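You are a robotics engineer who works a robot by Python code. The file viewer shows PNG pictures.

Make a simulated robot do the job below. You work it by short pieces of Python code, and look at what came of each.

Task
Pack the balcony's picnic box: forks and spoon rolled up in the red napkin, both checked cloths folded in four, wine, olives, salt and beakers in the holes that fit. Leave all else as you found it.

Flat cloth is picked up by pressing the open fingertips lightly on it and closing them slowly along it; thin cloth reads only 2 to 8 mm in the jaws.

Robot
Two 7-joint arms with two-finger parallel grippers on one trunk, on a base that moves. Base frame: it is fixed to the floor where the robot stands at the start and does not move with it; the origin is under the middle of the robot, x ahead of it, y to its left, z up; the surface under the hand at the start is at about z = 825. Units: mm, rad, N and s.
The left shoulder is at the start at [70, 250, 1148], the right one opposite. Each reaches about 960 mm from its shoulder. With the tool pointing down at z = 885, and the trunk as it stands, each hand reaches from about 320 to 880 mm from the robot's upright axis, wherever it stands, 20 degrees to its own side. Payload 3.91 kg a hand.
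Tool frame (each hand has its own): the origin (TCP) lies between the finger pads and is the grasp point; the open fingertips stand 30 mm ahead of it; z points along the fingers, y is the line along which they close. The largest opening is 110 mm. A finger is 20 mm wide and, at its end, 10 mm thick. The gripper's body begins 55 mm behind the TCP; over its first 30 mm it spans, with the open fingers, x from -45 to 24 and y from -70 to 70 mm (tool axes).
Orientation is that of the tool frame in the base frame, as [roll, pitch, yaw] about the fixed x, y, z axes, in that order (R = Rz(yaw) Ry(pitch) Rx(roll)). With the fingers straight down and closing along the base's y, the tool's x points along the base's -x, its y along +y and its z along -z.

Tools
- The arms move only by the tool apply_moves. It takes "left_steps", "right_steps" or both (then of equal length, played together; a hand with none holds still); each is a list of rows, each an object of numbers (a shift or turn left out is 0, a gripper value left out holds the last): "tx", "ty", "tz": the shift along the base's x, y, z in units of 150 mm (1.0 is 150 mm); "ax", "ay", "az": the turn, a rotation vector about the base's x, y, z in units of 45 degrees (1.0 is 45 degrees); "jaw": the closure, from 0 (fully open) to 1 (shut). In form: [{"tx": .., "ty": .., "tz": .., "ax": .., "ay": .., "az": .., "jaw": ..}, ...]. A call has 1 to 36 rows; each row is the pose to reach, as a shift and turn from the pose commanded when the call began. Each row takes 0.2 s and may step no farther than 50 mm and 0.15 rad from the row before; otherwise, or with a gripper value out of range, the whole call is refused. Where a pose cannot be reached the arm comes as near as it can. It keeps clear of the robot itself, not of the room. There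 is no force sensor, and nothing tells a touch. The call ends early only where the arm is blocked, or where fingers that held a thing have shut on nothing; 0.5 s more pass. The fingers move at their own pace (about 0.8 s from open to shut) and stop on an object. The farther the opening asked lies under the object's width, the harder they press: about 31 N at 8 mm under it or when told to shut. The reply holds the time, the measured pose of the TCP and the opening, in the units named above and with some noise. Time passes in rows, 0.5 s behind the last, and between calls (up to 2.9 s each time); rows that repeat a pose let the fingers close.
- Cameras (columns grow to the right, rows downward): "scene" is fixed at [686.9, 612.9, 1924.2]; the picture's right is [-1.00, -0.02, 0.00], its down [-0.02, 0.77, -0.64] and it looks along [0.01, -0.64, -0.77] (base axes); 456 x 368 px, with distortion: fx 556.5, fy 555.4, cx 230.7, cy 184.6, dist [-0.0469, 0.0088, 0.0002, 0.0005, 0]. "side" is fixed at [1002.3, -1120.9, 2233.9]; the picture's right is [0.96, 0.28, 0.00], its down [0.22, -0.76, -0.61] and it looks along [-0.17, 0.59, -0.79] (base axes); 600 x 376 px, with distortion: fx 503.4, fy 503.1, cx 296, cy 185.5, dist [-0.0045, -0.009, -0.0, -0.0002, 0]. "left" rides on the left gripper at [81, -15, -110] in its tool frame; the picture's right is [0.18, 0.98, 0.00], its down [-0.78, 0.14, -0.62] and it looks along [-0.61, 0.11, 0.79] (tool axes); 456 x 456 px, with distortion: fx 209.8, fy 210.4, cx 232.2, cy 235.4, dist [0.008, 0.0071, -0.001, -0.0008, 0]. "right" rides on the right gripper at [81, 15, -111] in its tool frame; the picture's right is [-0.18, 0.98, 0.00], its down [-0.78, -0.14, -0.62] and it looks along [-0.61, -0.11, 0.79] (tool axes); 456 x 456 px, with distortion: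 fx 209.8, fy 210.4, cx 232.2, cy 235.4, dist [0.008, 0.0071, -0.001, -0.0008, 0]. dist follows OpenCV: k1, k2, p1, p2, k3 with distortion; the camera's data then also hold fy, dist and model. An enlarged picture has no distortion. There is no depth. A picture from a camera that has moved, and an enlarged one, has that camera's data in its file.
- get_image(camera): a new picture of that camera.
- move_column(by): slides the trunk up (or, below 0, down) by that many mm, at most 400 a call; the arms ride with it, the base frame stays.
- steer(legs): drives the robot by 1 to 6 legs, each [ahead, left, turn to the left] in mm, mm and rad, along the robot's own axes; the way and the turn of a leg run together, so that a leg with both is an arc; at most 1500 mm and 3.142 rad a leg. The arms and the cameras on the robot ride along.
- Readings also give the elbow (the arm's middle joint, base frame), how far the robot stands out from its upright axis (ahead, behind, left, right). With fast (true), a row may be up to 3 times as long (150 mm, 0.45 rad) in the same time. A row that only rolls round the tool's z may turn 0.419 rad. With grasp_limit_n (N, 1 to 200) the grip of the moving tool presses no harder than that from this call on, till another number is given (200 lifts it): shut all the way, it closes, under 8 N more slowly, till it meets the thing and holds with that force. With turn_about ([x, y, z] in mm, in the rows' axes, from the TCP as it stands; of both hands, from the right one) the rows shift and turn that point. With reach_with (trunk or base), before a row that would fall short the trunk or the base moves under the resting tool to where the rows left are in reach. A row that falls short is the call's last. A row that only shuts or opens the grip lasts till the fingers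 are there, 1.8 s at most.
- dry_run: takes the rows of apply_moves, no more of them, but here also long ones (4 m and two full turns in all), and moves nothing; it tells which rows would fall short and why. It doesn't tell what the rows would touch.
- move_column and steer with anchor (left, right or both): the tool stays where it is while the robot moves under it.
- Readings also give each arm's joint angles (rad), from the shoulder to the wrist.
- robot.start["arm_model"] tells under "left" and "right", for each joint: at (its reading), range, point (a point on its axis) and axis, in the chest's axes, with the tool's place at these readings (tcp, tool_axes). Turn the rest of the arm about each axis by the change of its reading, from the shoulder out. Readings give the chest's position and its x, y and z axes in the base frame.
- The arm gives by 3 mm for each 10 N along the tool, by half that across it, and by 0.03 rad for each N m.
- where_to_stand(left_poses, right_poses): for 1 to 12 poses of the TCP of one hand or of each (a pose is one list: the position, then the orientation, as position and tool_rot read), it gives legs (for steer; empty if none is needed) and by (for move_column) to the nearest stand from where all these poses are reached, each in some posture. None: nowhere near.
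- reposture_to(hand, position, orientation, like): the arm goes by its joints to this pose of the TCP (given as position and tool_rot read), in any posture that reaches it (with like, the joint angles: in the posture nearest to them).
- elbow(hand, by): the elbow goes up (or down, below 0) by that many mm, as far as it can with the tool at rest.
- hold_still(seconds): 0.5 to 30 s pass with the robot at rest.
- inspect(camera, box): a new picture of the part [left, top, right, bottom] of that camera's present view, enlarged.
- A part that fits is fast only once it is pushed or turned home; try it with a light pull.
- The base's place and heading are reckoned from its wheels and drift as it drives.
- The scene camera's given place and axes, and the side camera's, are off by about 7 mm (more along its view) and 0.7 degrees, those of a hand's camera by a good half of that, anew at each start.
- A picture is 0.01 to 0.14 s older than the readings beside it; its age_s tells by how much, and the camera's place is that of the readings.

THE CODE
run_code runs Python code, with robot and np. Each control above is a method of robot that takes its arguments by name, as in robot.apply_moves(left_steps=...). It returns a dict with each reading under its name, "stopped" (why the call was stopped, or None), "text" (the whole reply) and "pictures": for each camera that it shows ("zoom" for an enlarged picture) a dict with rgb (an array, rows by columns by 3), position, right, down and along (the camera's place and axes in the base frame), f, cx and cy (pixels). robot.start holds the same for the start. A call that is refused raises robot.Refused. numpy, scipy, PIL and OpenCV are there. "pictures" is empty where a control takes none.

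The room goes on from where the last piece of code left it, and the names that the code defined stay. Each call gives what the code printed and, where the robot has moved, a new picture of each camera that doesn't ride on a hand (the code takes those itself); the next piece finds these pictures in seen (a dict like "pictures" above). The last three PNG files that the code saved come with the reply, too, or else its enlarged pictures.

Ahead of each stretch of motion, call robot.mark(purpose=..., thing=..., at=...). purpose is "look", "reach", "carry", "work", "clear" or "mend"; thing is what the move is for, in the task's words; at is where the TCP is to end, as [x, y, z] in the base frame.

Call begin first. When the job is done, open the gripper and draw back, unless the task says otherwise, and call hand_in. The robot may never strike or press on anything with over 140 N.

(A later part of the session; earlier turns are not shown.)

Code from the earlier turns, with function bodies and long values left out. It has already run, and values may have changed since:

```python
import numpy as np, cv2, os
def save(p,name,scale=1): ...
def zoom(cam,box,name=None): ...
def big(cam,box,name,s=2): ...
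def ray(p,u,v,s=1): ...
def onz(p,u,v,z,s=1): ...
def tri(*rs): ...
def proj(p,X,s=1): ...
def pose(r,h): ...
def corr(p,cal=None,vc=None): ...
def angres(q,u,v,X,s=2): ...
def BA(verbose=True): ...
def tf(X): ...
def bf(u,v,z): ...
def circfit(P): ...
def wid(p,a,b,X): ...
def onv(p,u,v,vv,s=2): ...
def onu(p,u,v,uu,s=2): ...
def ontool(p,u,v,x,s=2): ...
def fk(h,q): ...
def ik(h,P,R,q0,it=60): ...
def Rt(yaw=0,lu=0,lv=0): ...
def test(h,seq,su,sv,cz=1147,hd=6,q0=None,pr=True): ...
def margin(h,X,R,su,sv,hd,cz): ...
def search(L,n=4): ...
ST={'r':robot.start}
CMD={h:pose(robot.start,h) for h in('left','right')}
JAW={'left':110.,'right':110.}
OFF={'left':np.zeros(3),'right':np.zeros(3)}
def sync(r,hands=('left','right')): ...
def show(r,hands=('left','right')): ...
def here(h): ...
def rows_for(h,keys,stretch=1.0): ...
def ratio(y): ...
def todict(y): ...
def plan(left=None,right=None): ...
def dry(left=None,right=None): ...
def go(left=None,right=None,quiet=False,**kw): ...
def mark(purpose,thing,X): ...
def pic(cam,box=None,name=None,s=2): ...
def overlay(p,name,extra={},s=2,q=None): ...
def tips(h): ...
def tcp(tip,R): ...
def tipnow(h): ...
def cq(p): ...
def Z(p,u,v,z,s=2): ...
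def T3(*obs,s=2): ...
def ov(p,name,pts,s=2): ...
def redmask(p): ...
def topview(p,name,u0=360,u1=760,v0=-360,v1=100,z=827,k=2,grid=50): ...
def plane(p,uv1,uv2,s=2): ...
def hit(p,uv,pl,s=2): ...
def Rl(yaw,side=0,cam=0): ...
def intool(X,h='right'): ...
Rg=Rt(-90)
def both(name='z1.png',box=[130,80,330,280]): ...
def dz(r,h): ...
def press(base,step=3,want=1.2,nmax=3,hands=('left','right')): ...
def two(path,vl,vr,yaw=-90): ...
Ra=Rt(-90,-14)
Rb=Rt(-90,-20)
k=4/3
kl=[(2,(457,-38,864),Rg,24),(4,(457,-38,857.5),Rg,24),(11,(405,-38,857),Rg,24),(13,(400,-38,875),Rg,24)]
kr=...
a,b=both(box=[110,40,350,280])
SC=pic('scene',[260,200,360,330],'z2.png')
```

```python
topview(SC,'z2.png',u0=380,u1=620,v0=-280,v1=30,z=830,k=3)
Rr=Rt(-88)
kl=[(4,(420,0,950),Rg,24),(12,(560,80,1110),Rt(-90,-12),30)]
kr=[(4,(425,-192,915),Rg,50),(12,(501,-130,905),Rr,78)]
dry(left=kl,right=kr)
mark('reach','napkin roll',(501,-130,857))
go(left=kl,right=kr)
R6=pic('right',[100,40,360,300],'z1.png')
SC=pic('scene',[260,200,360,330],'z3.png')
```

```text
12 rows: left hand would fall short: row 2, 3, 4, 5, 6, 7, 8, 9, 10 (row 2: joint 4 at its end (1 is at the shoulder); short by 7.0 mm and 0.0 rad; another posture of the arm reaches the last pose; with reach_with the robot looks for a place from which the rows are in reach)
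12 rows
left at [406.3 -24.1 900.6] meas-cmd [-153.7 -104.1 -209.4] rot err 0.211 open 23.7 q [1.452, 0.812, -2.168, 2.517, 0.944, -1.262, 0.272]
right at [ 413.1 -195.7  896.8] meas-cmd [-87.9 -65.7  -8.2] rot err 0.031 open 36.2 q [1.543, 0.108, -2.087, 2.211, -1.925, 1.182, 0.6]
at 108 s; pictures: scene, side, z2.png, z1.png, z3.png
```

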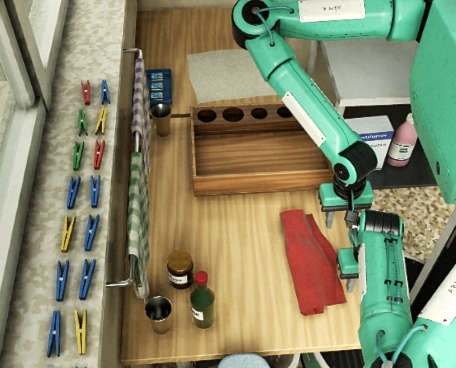

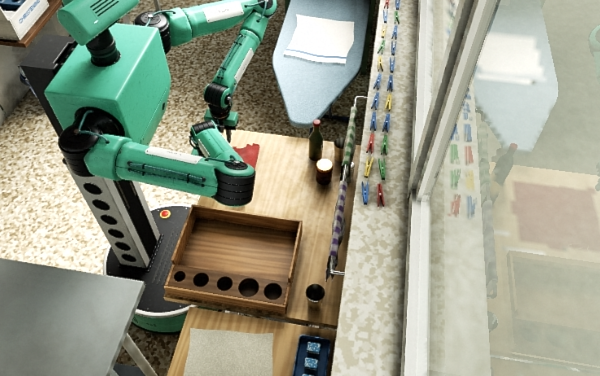

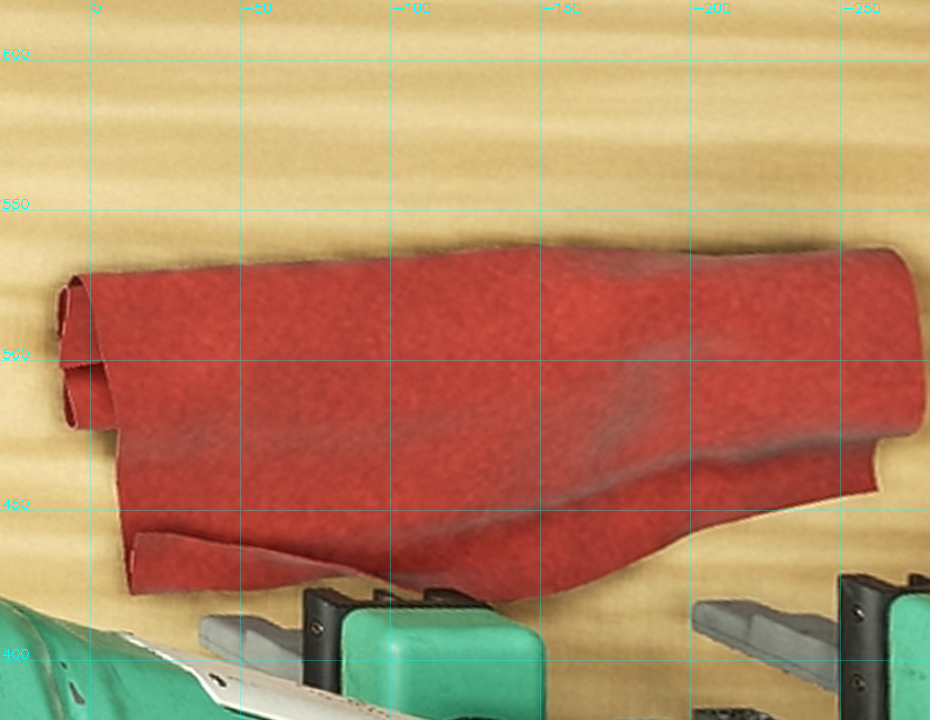

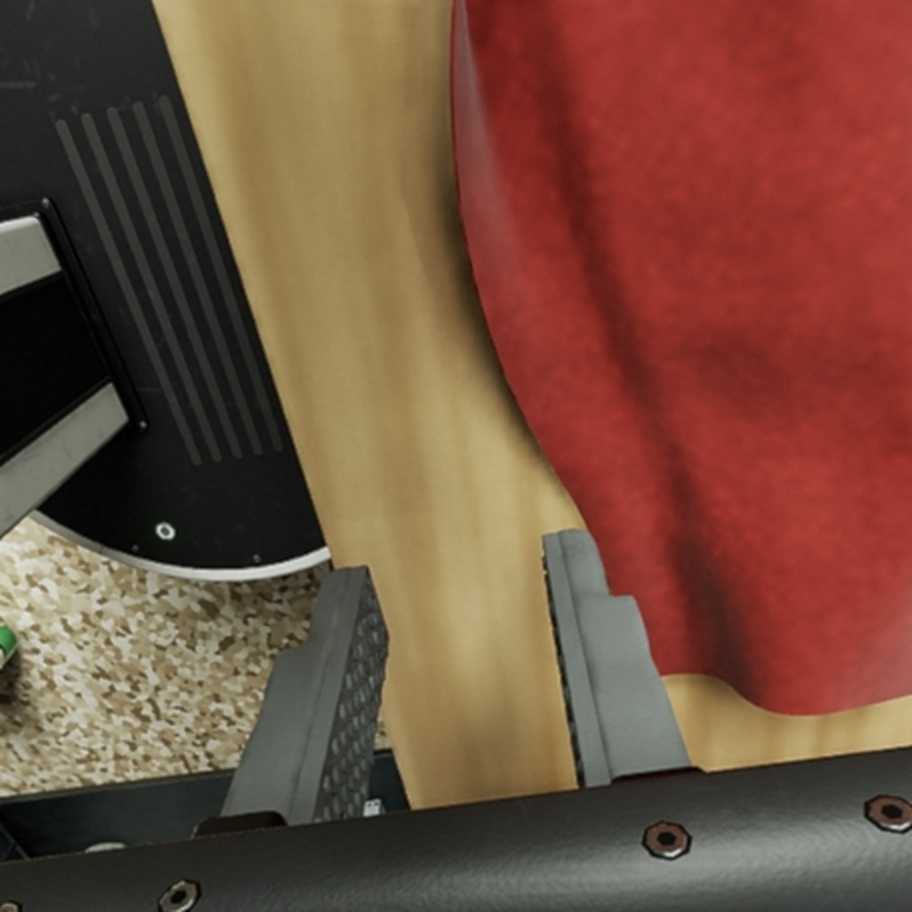

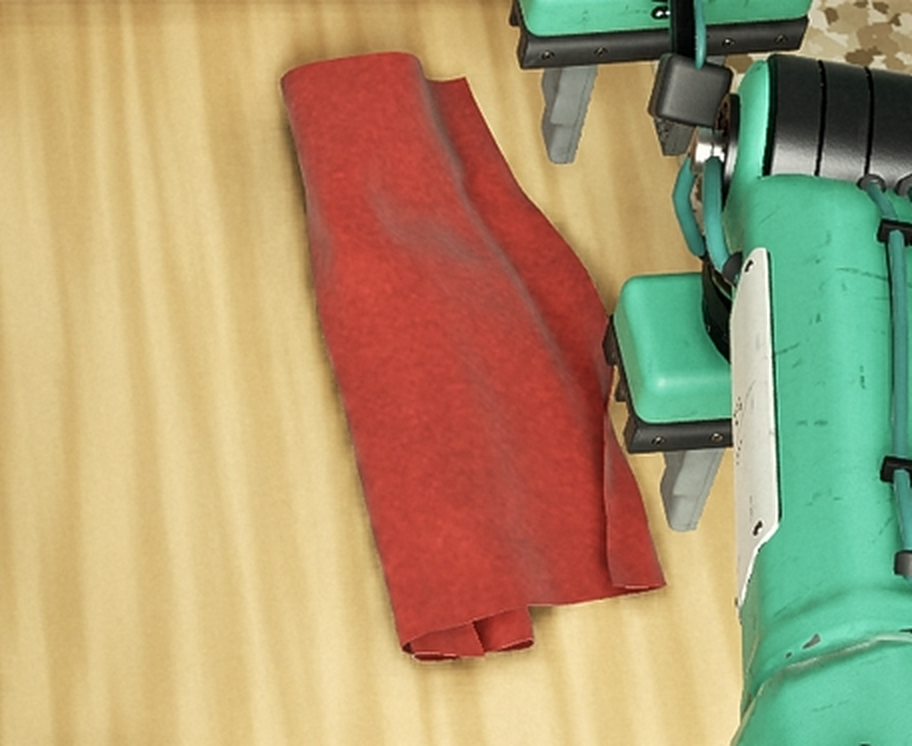

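```python
print(ST['r']['text'][-500:])
sync(ST['r']); JAW['left']=24.;JAW['right']=36.
_go=go
def go(left=None,right=None,quiet=False,check=True,**kw):
    if check:
        Y=plan(left,right); d=robot.dry_run(**{h+'_steps':todict(y) for h,y in Y.items()})
        if 'every row is in reach' not in d['text']: raise RuntimeError('dry run: '+d['text'])
    r=_go(left,right,quiet=quiet,**kw)
    for h,k in(('left',left),('right',right)):
        if k and np.linalg.norm(pose(r,h)[0]-CMD[h][0])>12: print(r['text']); raise RuntimeError('fell short '+h)
    return r
Rr=Rt(-88)
kl=[(4,(470,10,935),Rg,24),(12,(580,80,1110),Rt(-90,-8),30)]
kr=[(4,(435,-190,912),Rg,50),(12,(503,-132,905),Rr,80)]
go(left=kl,right=kr)
R6=pic('right',[100,40,360,300],'z1.png')
```

```text
36.2
right_joint angles: [1.543, 0.108, -2.087, 2.211, -1.925, 1.182, 0.6]
right_elbow: [635.9, -422.9, 1240.2]
left joints allow a turn about the tool's z of: [3.491, -2.967]
right joints allow a turn about the tool's z of: [2.793, -3.84]
trunk travel left (down, up): [-695.0, 245.0]
robot x, y, heading: [138.3, -193.9, 0.093]
stands out: [550.0, 290.0, 610.0, 360.0]
chest position: [147.0, -191.3, 1260.6]
chest axes: [[0.9953, 0.0967, -0.0034], [-0.0967, 0.9953, -0.001], [0.0033, 0.0013, 1.0]]
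12 rows
left at [ 579.6   79.3 1109.9] meas-cmd [-0.4 -0.7 -0.1] rot err 0.004 open 29.4 q [2.023, 1.148, -1.957, 2.274, 1.604, -1.414, -0.464]
right at [ 503.3 -131.9  905.2] meas-cmd [0.3 0.1 0.2] rot err 0.004 open 78.1 q [1.571, 0.045, -2.007, 1.913, -1.731, 1.161, 0.291]
at 111 s; pictures: scene, side, z1.png
```

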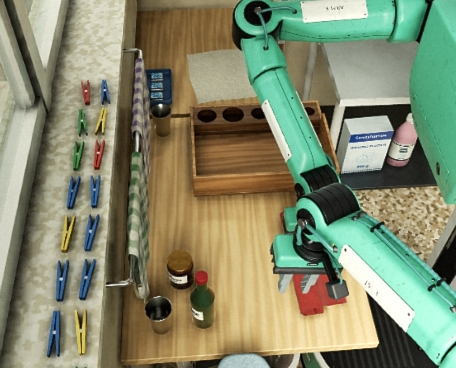

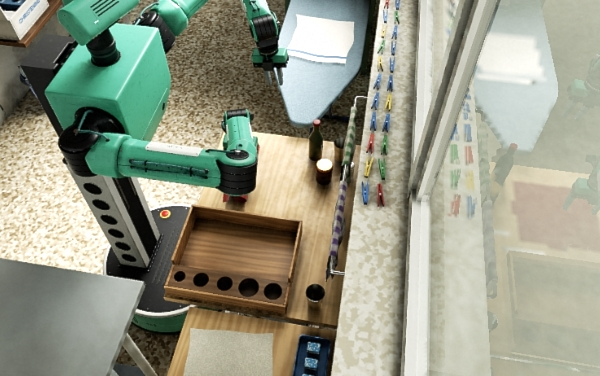

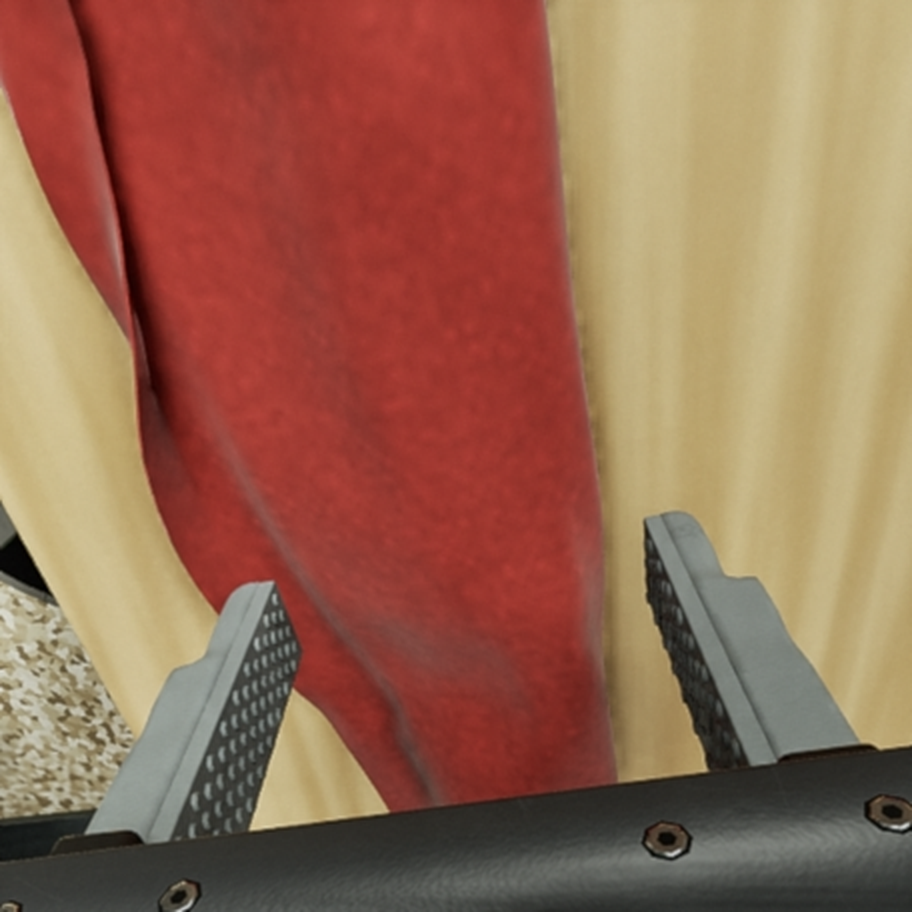

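```python
go(right=[(5,(505,-131,858),Rr,78)])
r=go(right=[(7,None,None,8),(8,None,None,0)],grasp_limit_n=20)
R6=pic('right',[100,0,360,260],'z1.png'); SD=pic('side',[205,140,285,215],'z2.png')
```

```text
5 rows
right at [ 504.6 -131.2  857.6] meas-cmd [-0.4 -0.2 -0.4] rot err 0.003 open 78.1 q [1.492, 0.026, -2.066, 1.848, -1.805, 1.119, 0.288]
8 rows
right at [ 504.8 -130.9  858. ] meas-cmd [-0.2  0.1 -0. ] rot err 0.006 open 9.3 q [1.492, 0.023, -2.066, 1.847, -1.805, 1.124, 0.288]
at 117 s; pictures: scene, side, z1.png, z2.png
```

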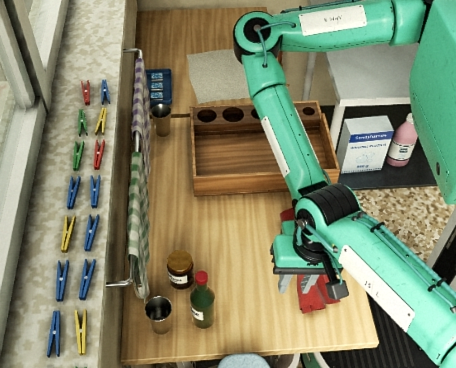

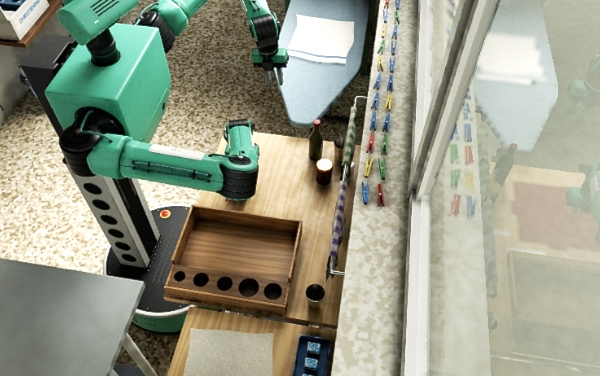

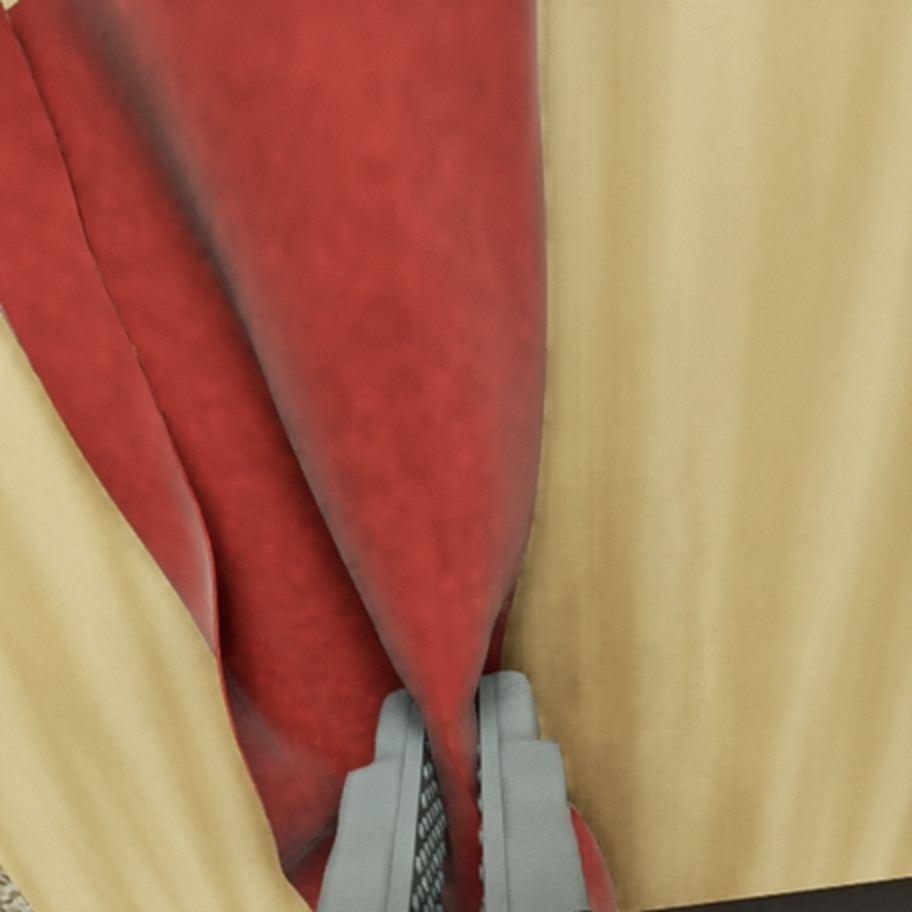

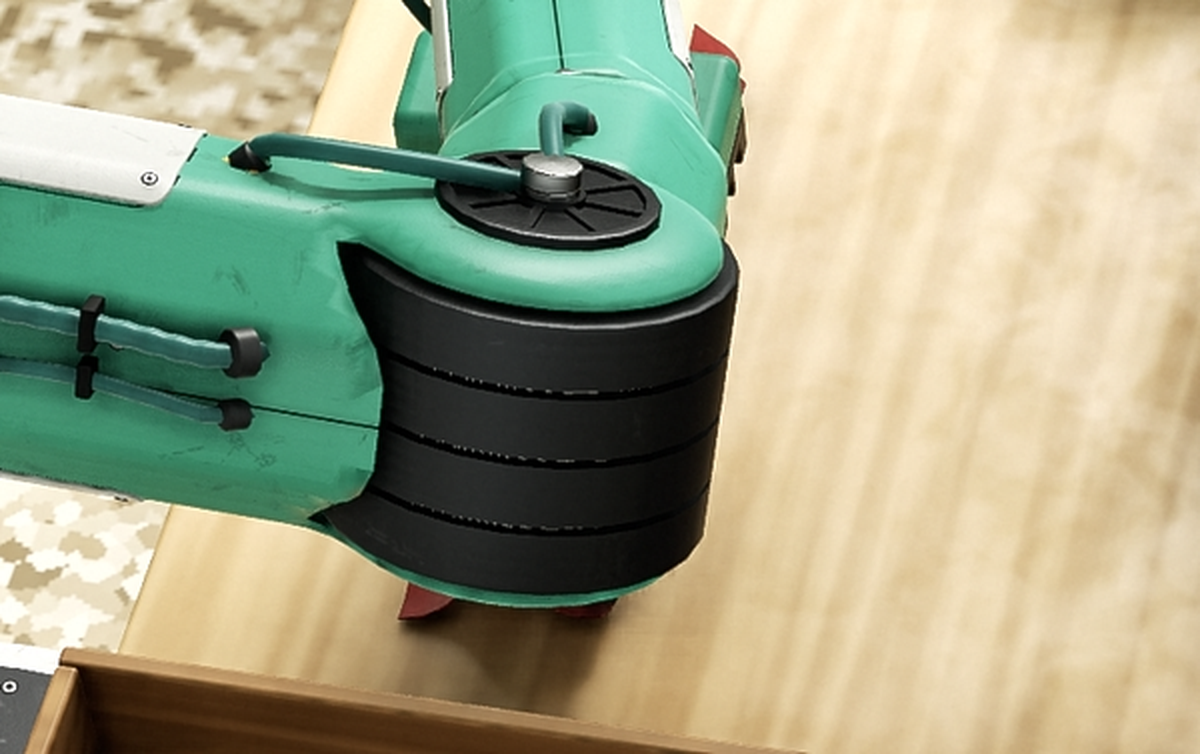

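```python
mark('carry','napkin roll',(570,-508,866))
r=go(right=[(5,(503,-133,890),Rr,0)])
R6=pic('right',None,'z1.png'); L6=pic('left',[110,130,290,290],'z2.png'); SD=pic('side',[205,140,285,215],'z3.png')
```

```text
5 rows
right at [ 503.3 -132.3  890.1] meas-cmd [0.3 0.7 0.1] rot err 0.005 open 9.3 q [1.543, 0.038, -2.03, 1.894, -1.761, 1.148, 0.293]
at 118 s; pictures: scene, side, z1.png, z2.png, z3.png
```

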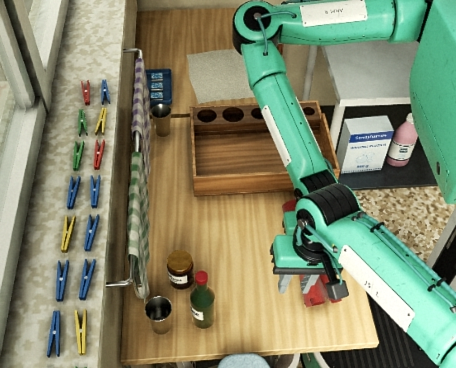

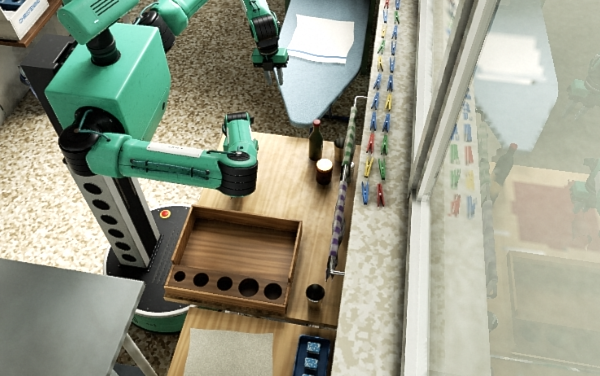

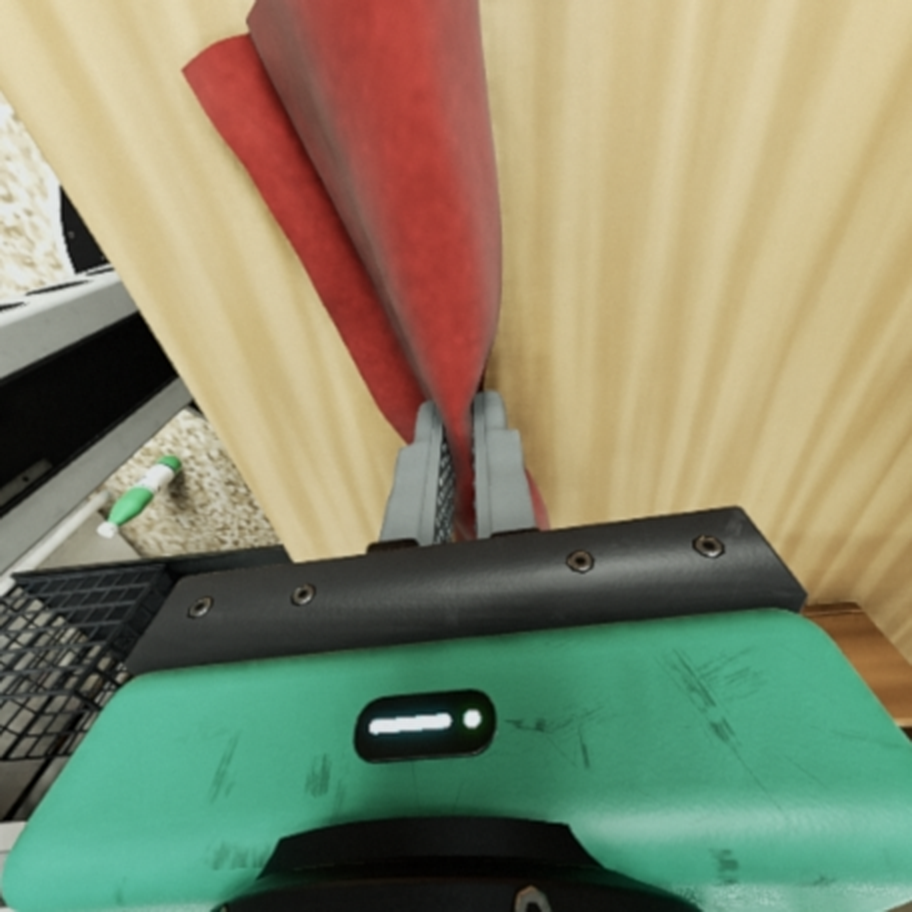

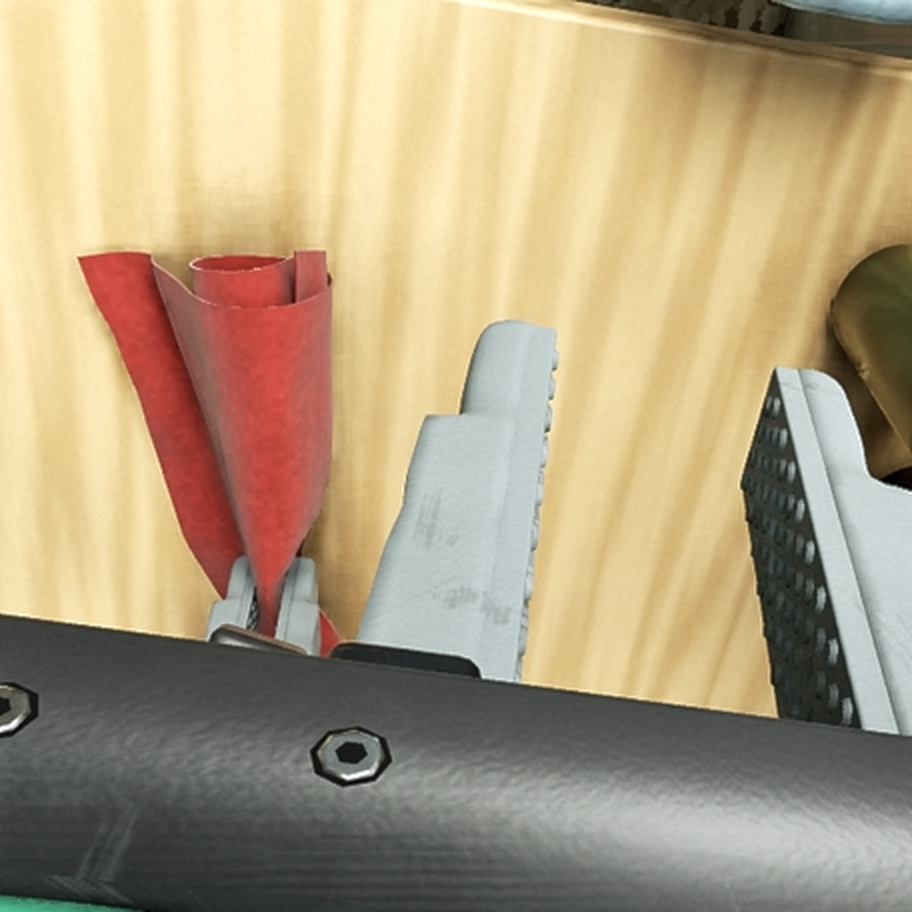

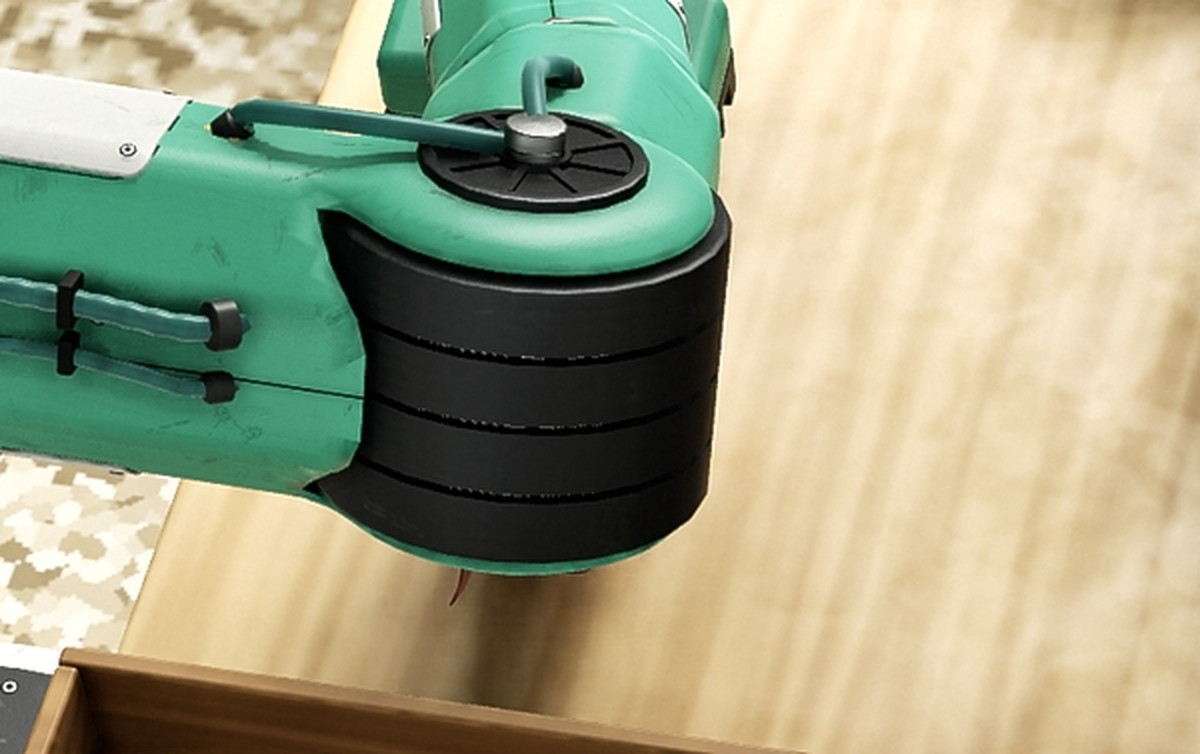

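```python
r=go(right=[(4,(505,-138,935),Rt(-84),0),(10,(520,-175,1005),Rt(-55),0)])
L6=pic('left',[90,120,290,290],'z1.png'); SC=pic('scene',[230,150,370,310],'z2.png'); SD=pic('side',[195,130,295,225],'z3.png')
```

```text
10 rows
right at [ 520.2 -175.1 1004.8] meas-cmd [ 0.2 -0.1 -0.2] rot err 0.007 open 5.8 q [1.751, 0.199, -1.897, 2.047, -1.552, 1.232, -0.367]
at 122 s; pictures: scene, side, z1.png, z2.png, z3.png
```

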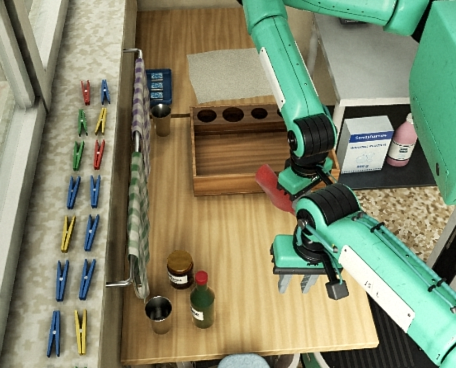

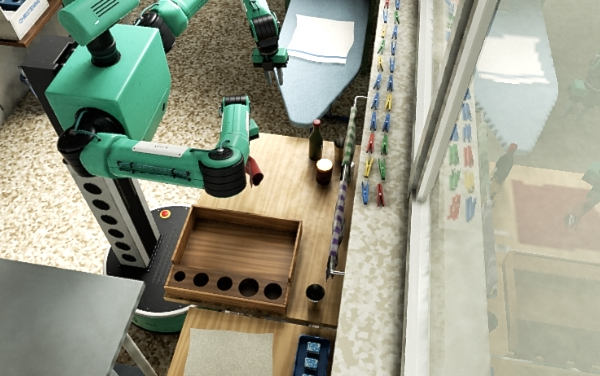

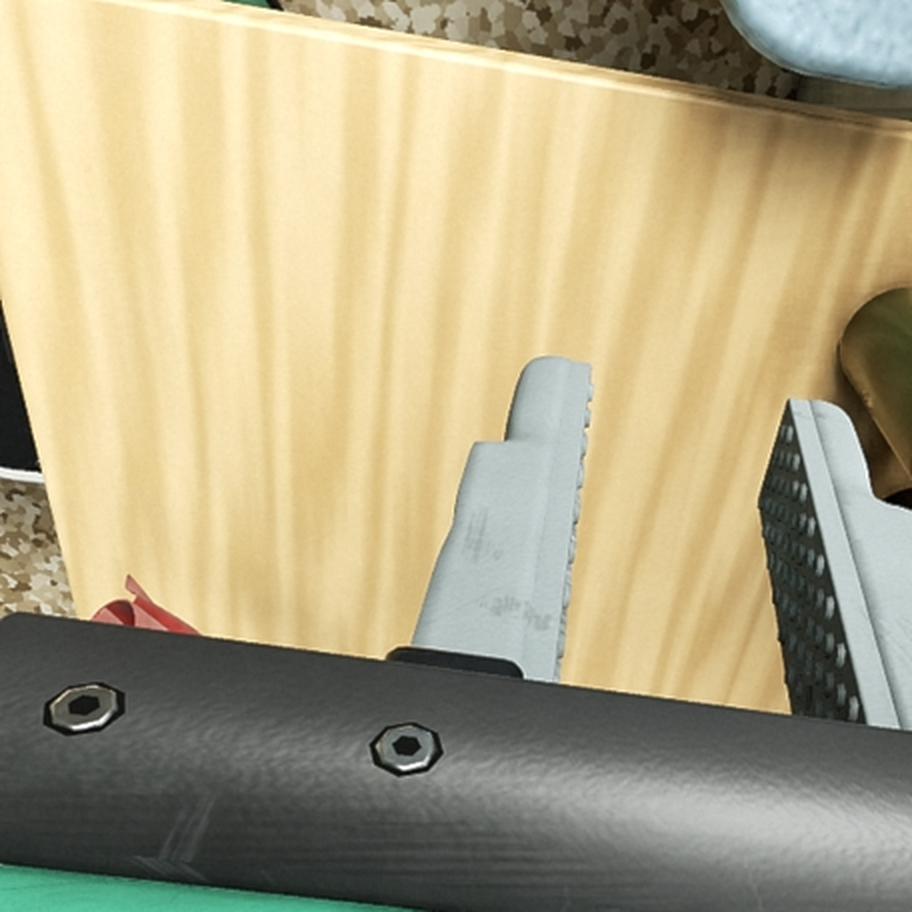

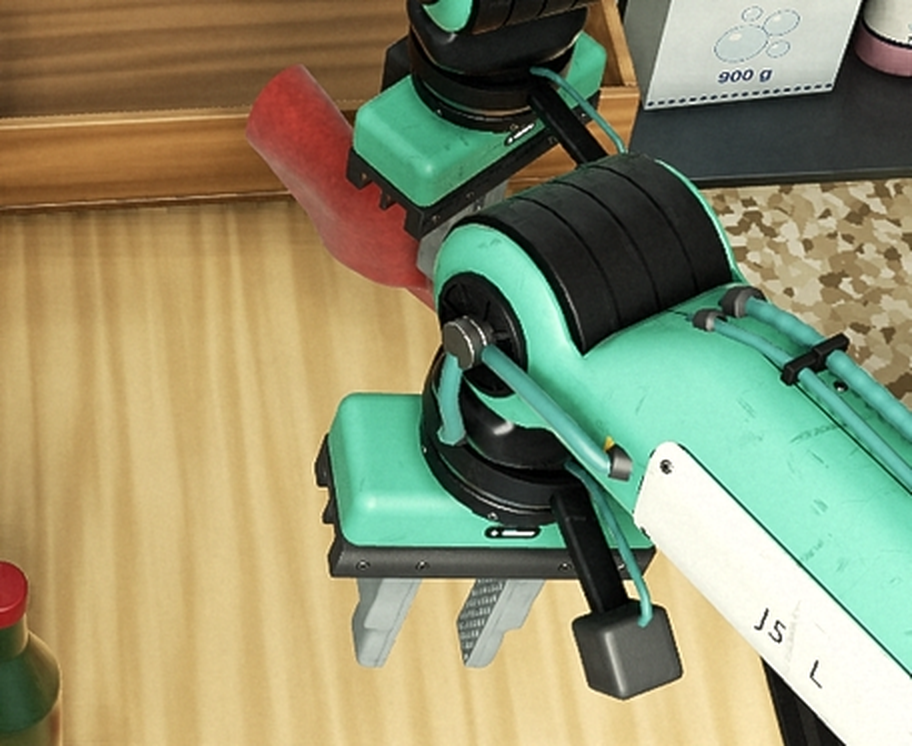

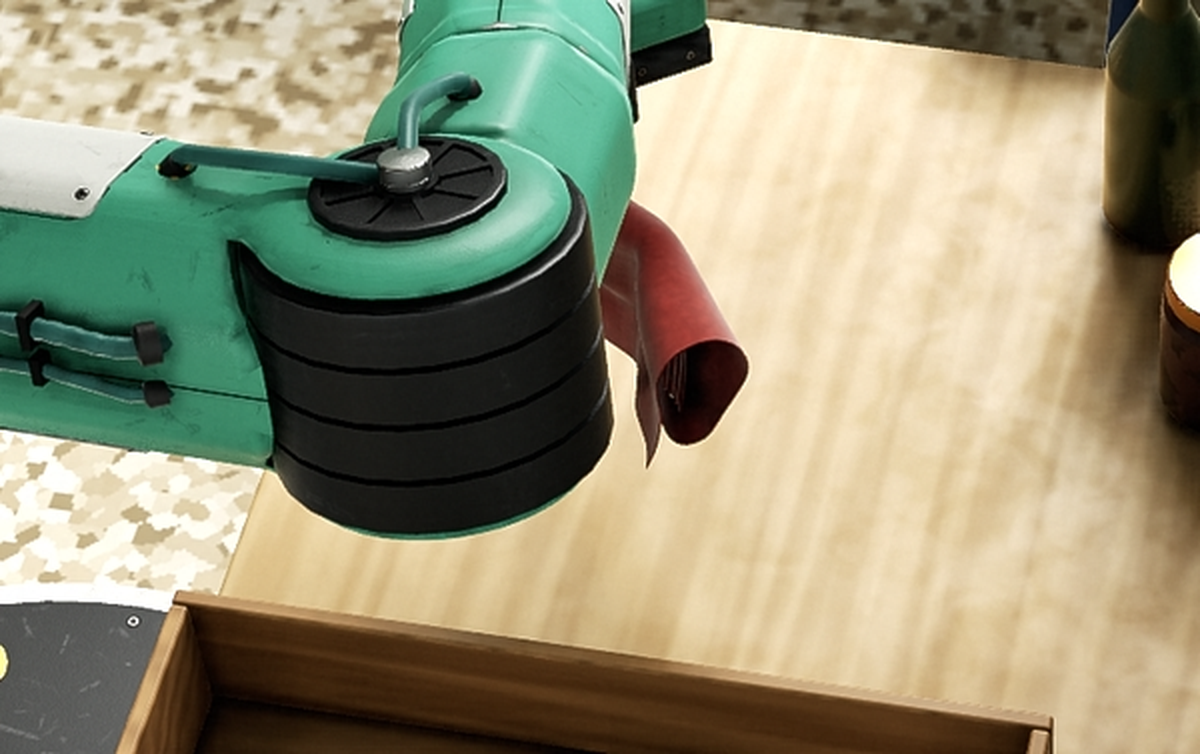

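```python
R6=pic('right',None,'z1.png')
print('head end top',T3((SC,285,70),(SD,715,341)),'tail corner',Z(SD,648,467,920),Z(SD,648,467,940))
print('handle end',[Z(L6,130,577,z) for z in (880,900,920,940)])
print(robot.get_image(camera='right')['text'][:200])
```

```text
head end top (array([ 593. , -265.1, 1017. ]), [4.7, 4.7]) tail corner [ 562.4 -259.9  920. ] [ 567.2 -274.5  940. ]
handle end [array([ 422., -118.,  880.]), array([ 429.6, -101.7,  900. ]), array([437.1, -85.4, 920. ]), array([444.6, -69.1, 940. ])]
taken
at 122 s; pictures: z1.png
```

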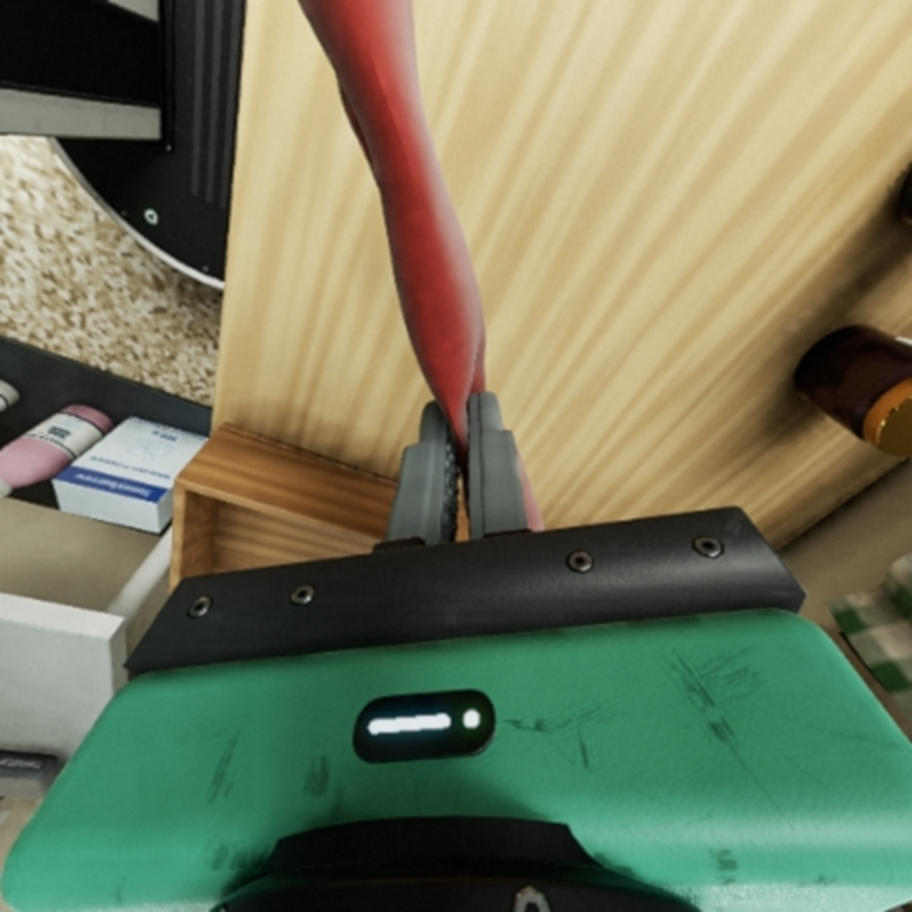

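```python
a=pic('right',[185,160,285,280],'z1.png'); SD=pic('side',[243,155,273,195],'z2.png'); SC=pic('scene',[250,160,310,220],'z3.png')
P,R=pose(ST['r'],'right')
for l in ([10,0,30],[10,0,20],[10,0,10],[0,0,20],[-10,0,20],[0,0,10],[-10,0,30]): print(l,proj(cq(a),P+OFF['right']+R@np.array(l,float),2))
```

```text
[10, 0, 30] [[417.5 281.9]]
[10, 0, 20] [[416.2 332.8]]
[10, 0, 10] [[414.7 389.3]]
[0, 0, 20] [[435.8 422.7]]
[-10, 0, 20] [[454.  505.9]]
[0, 0, 10] [[435.5 481.8]]
[-10, 0, 30] [[453.4 450.5]]
at 122 s; pictures: z1.png, z2.png, z3.png
```

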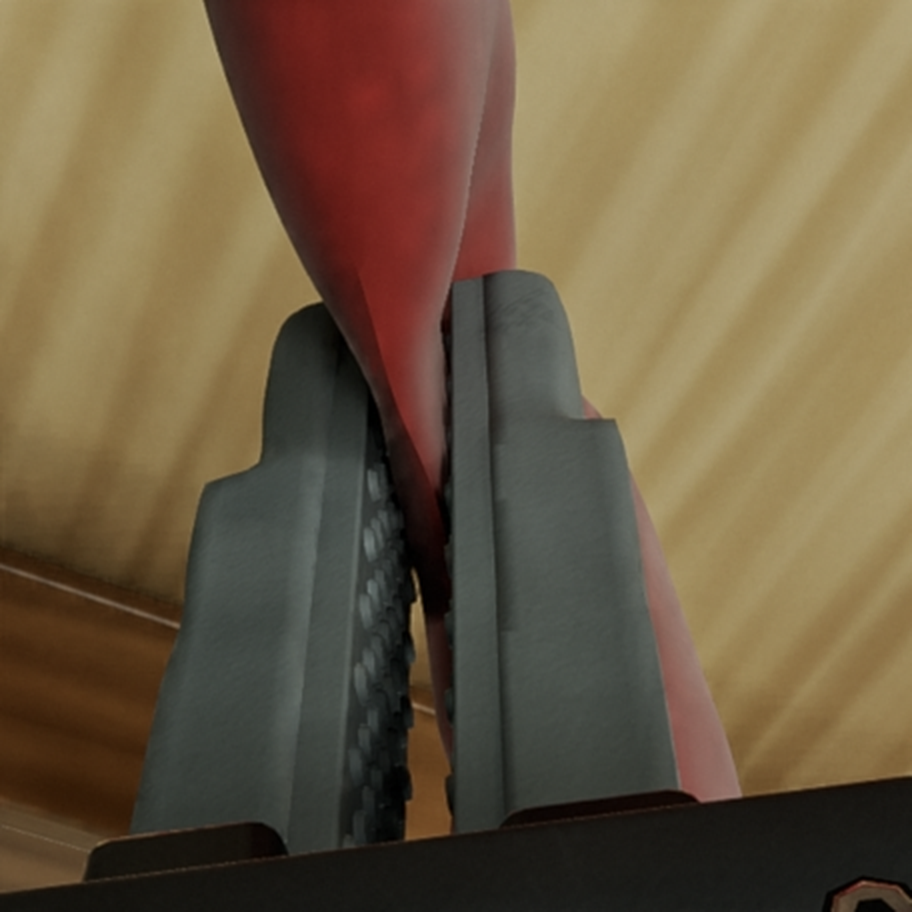

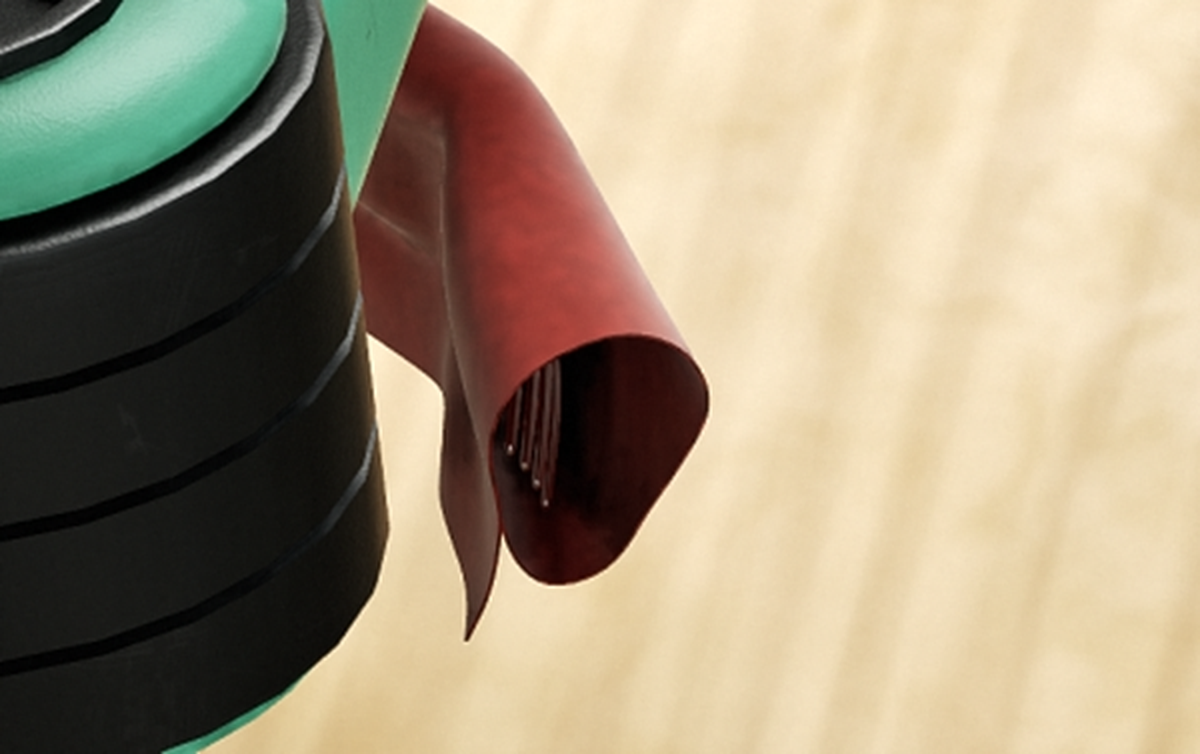

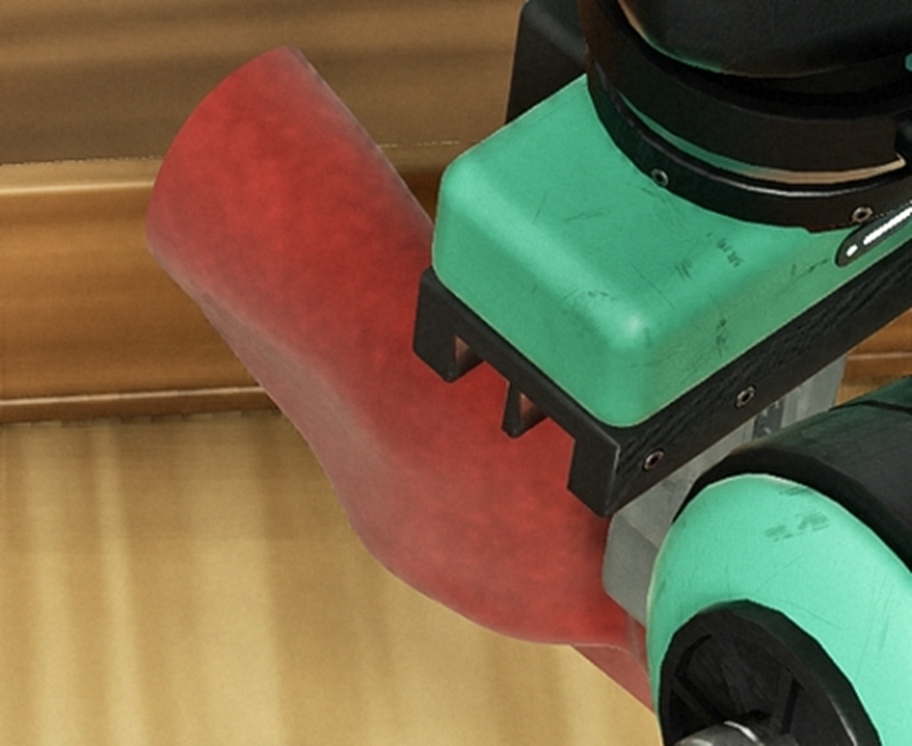

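```python
Rb=Rl(0,0,-10)
kr=[(4,(540,-235,1030),Rl(-35,0,-6),0),(10,(572,-400,1030),Rl(-3,0,-10),0),(16,(578,-432,945),Rb,0)]
r=go(right=kr,grasp_limit_n=30)
R6=pic('right',None,'z1.png'); SC=pic('scene',[190,90,350,215],'z2.png'); SD=pic('side',[165,195,305,300],'z3.png')
```

```text
16 rows
right at [ 578.2 -430.8  945.5] meas-cmd [0.2 1.2 0.5] rot err 0.009 open 5.4 q [1.628, 0.846, -1.99, 2.039, -1.545, 1.286, -1.984]
at 127 s; pictures: scene, side, z1.png, z2.png, z3.png
```

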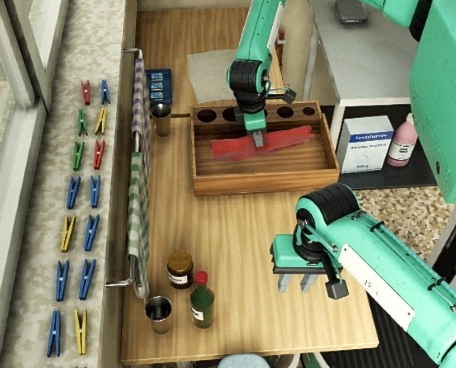

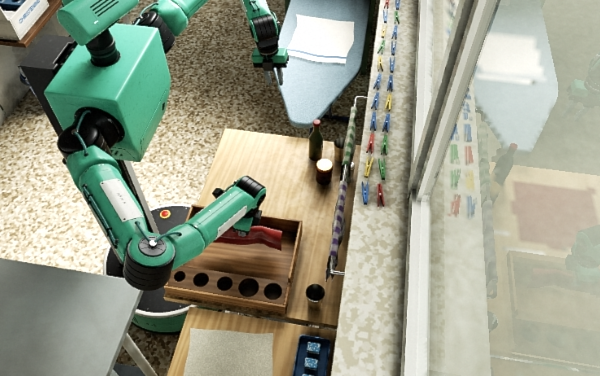

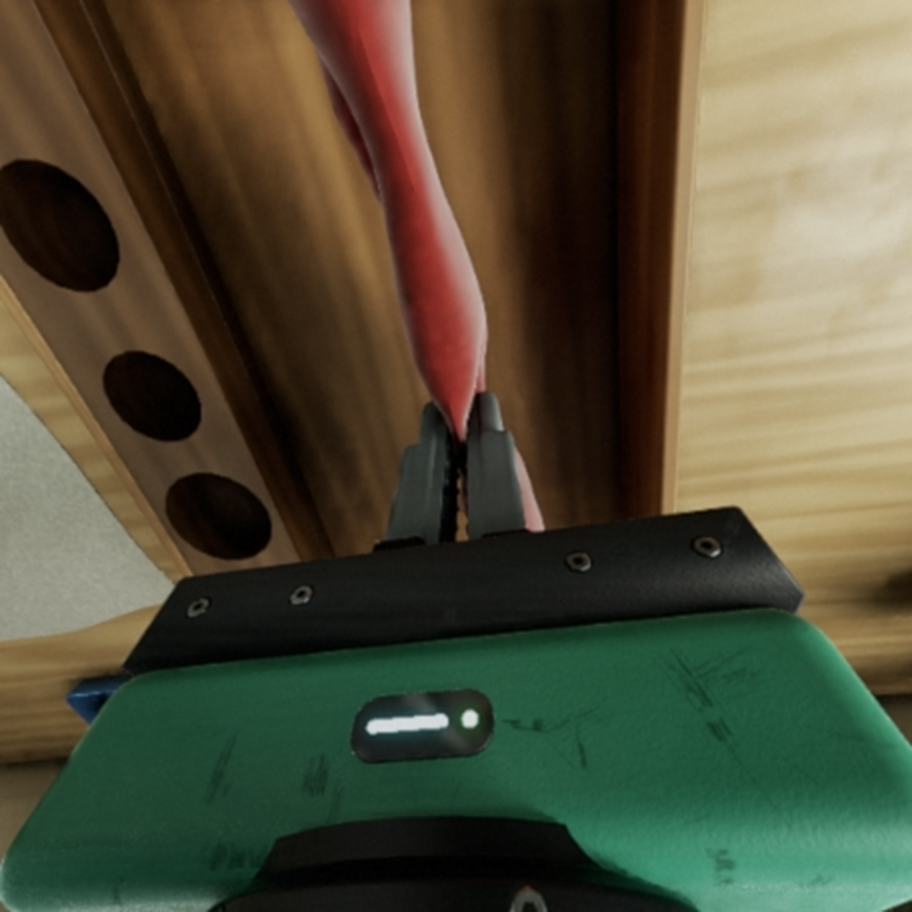

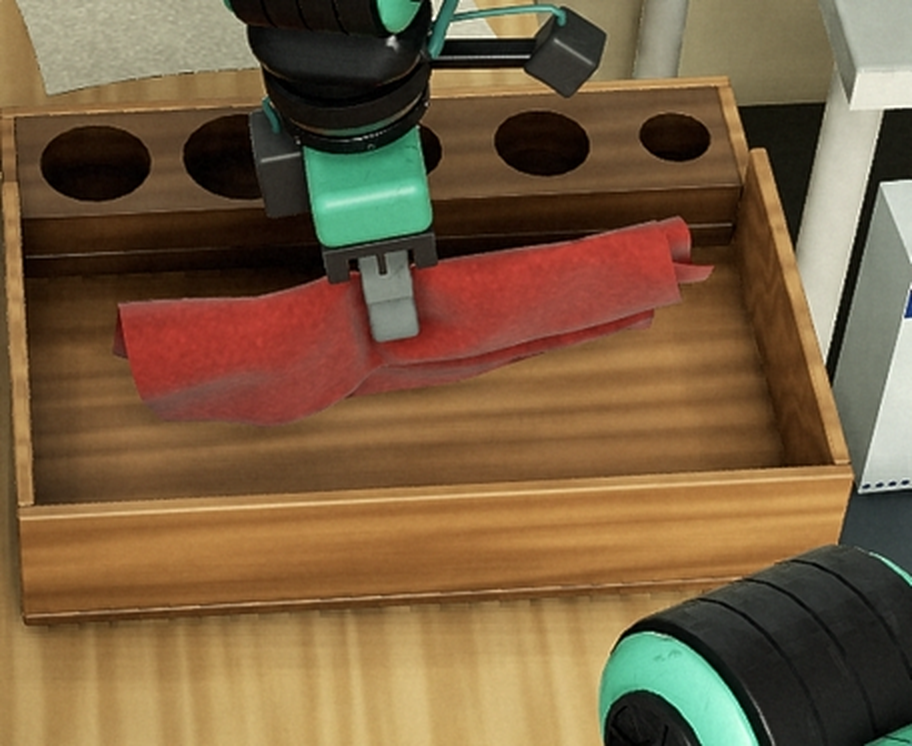

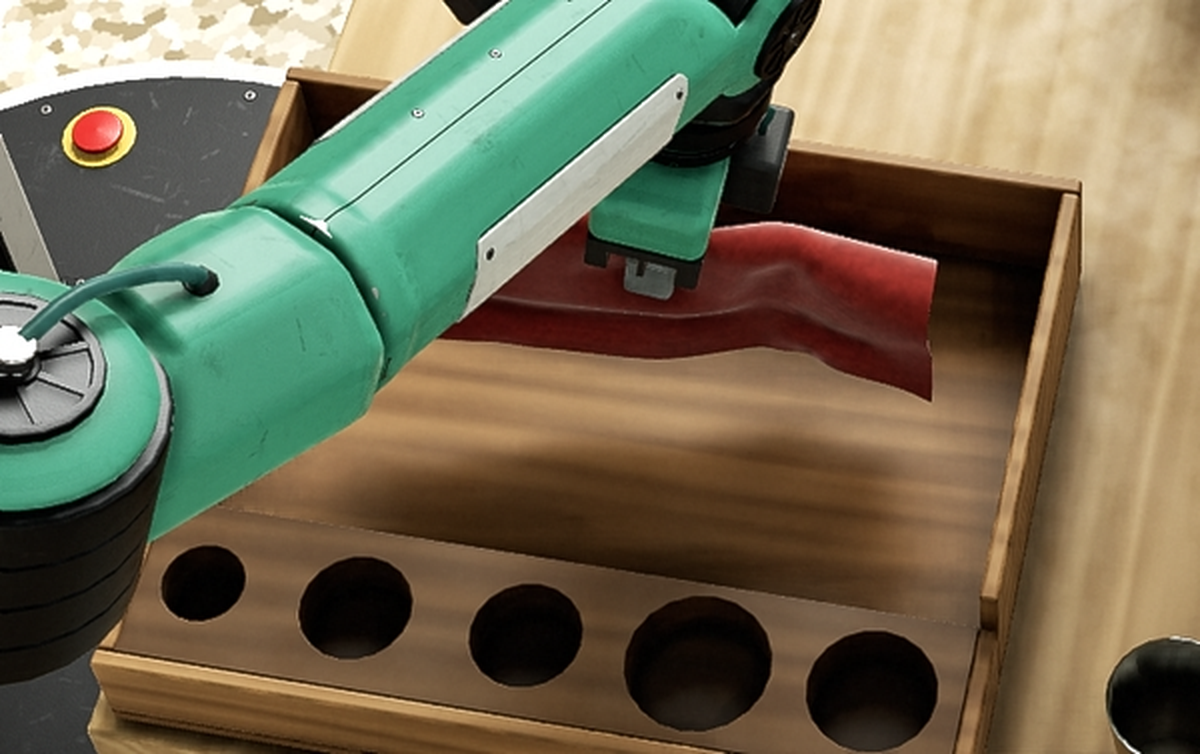

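```python
print('tail corner',T3((SC,114,353),(SD,931,400)))
for nm,uv in dict(headtop=(119,303),handletop=(670,218),handlebot=(652,323),tailc=(713,266),waistbot=(350,397)).items():
    print(nm,[Z(SC,*uv,z) for z in (880,905,930)])
print('ridge',[Z(R6,355,0,z) for z in (915,930,945)])
```

```text
tail corner (array([ 697.9, -450.8,  882.4]), [0.2, 0.2])
headtop [array([ 693.5, -484.8,  880. ]), array([ 694.5, -460.4,  905. ]), array([ 695.6, -436. ,  930. ])]
handletop [array([ 427.7, -522.9,  880. ]), array([ 435.1, -497.6,  905. ]), array([ 442.5, -472.2,  930. ])]
handlebot [array([ 448. , -454.7,  880. ]), array([ 454.9, -430.9,  905. ]), array([ 461.8, -407.2,  930. ])]
tailc [array([ 413. , -489.5,  880. ]), array([ 420.7, -465. ,  905. ]), array([ 428.5, -440.4,  930. ])]
waistbot [array([ 592.6, -418.2,  880. ]), array([ 596.1, -395.4,  905. ]), array([ 599.6, -372.5,  930. ])]
ridge [array([ 457. , -436.9,  915. ]), array([ 462.8, -434.6,  930. ]), array([ 468.7, -432.3,  945. ])]
at 127 s; pictures: none, as the robot has not moved
```

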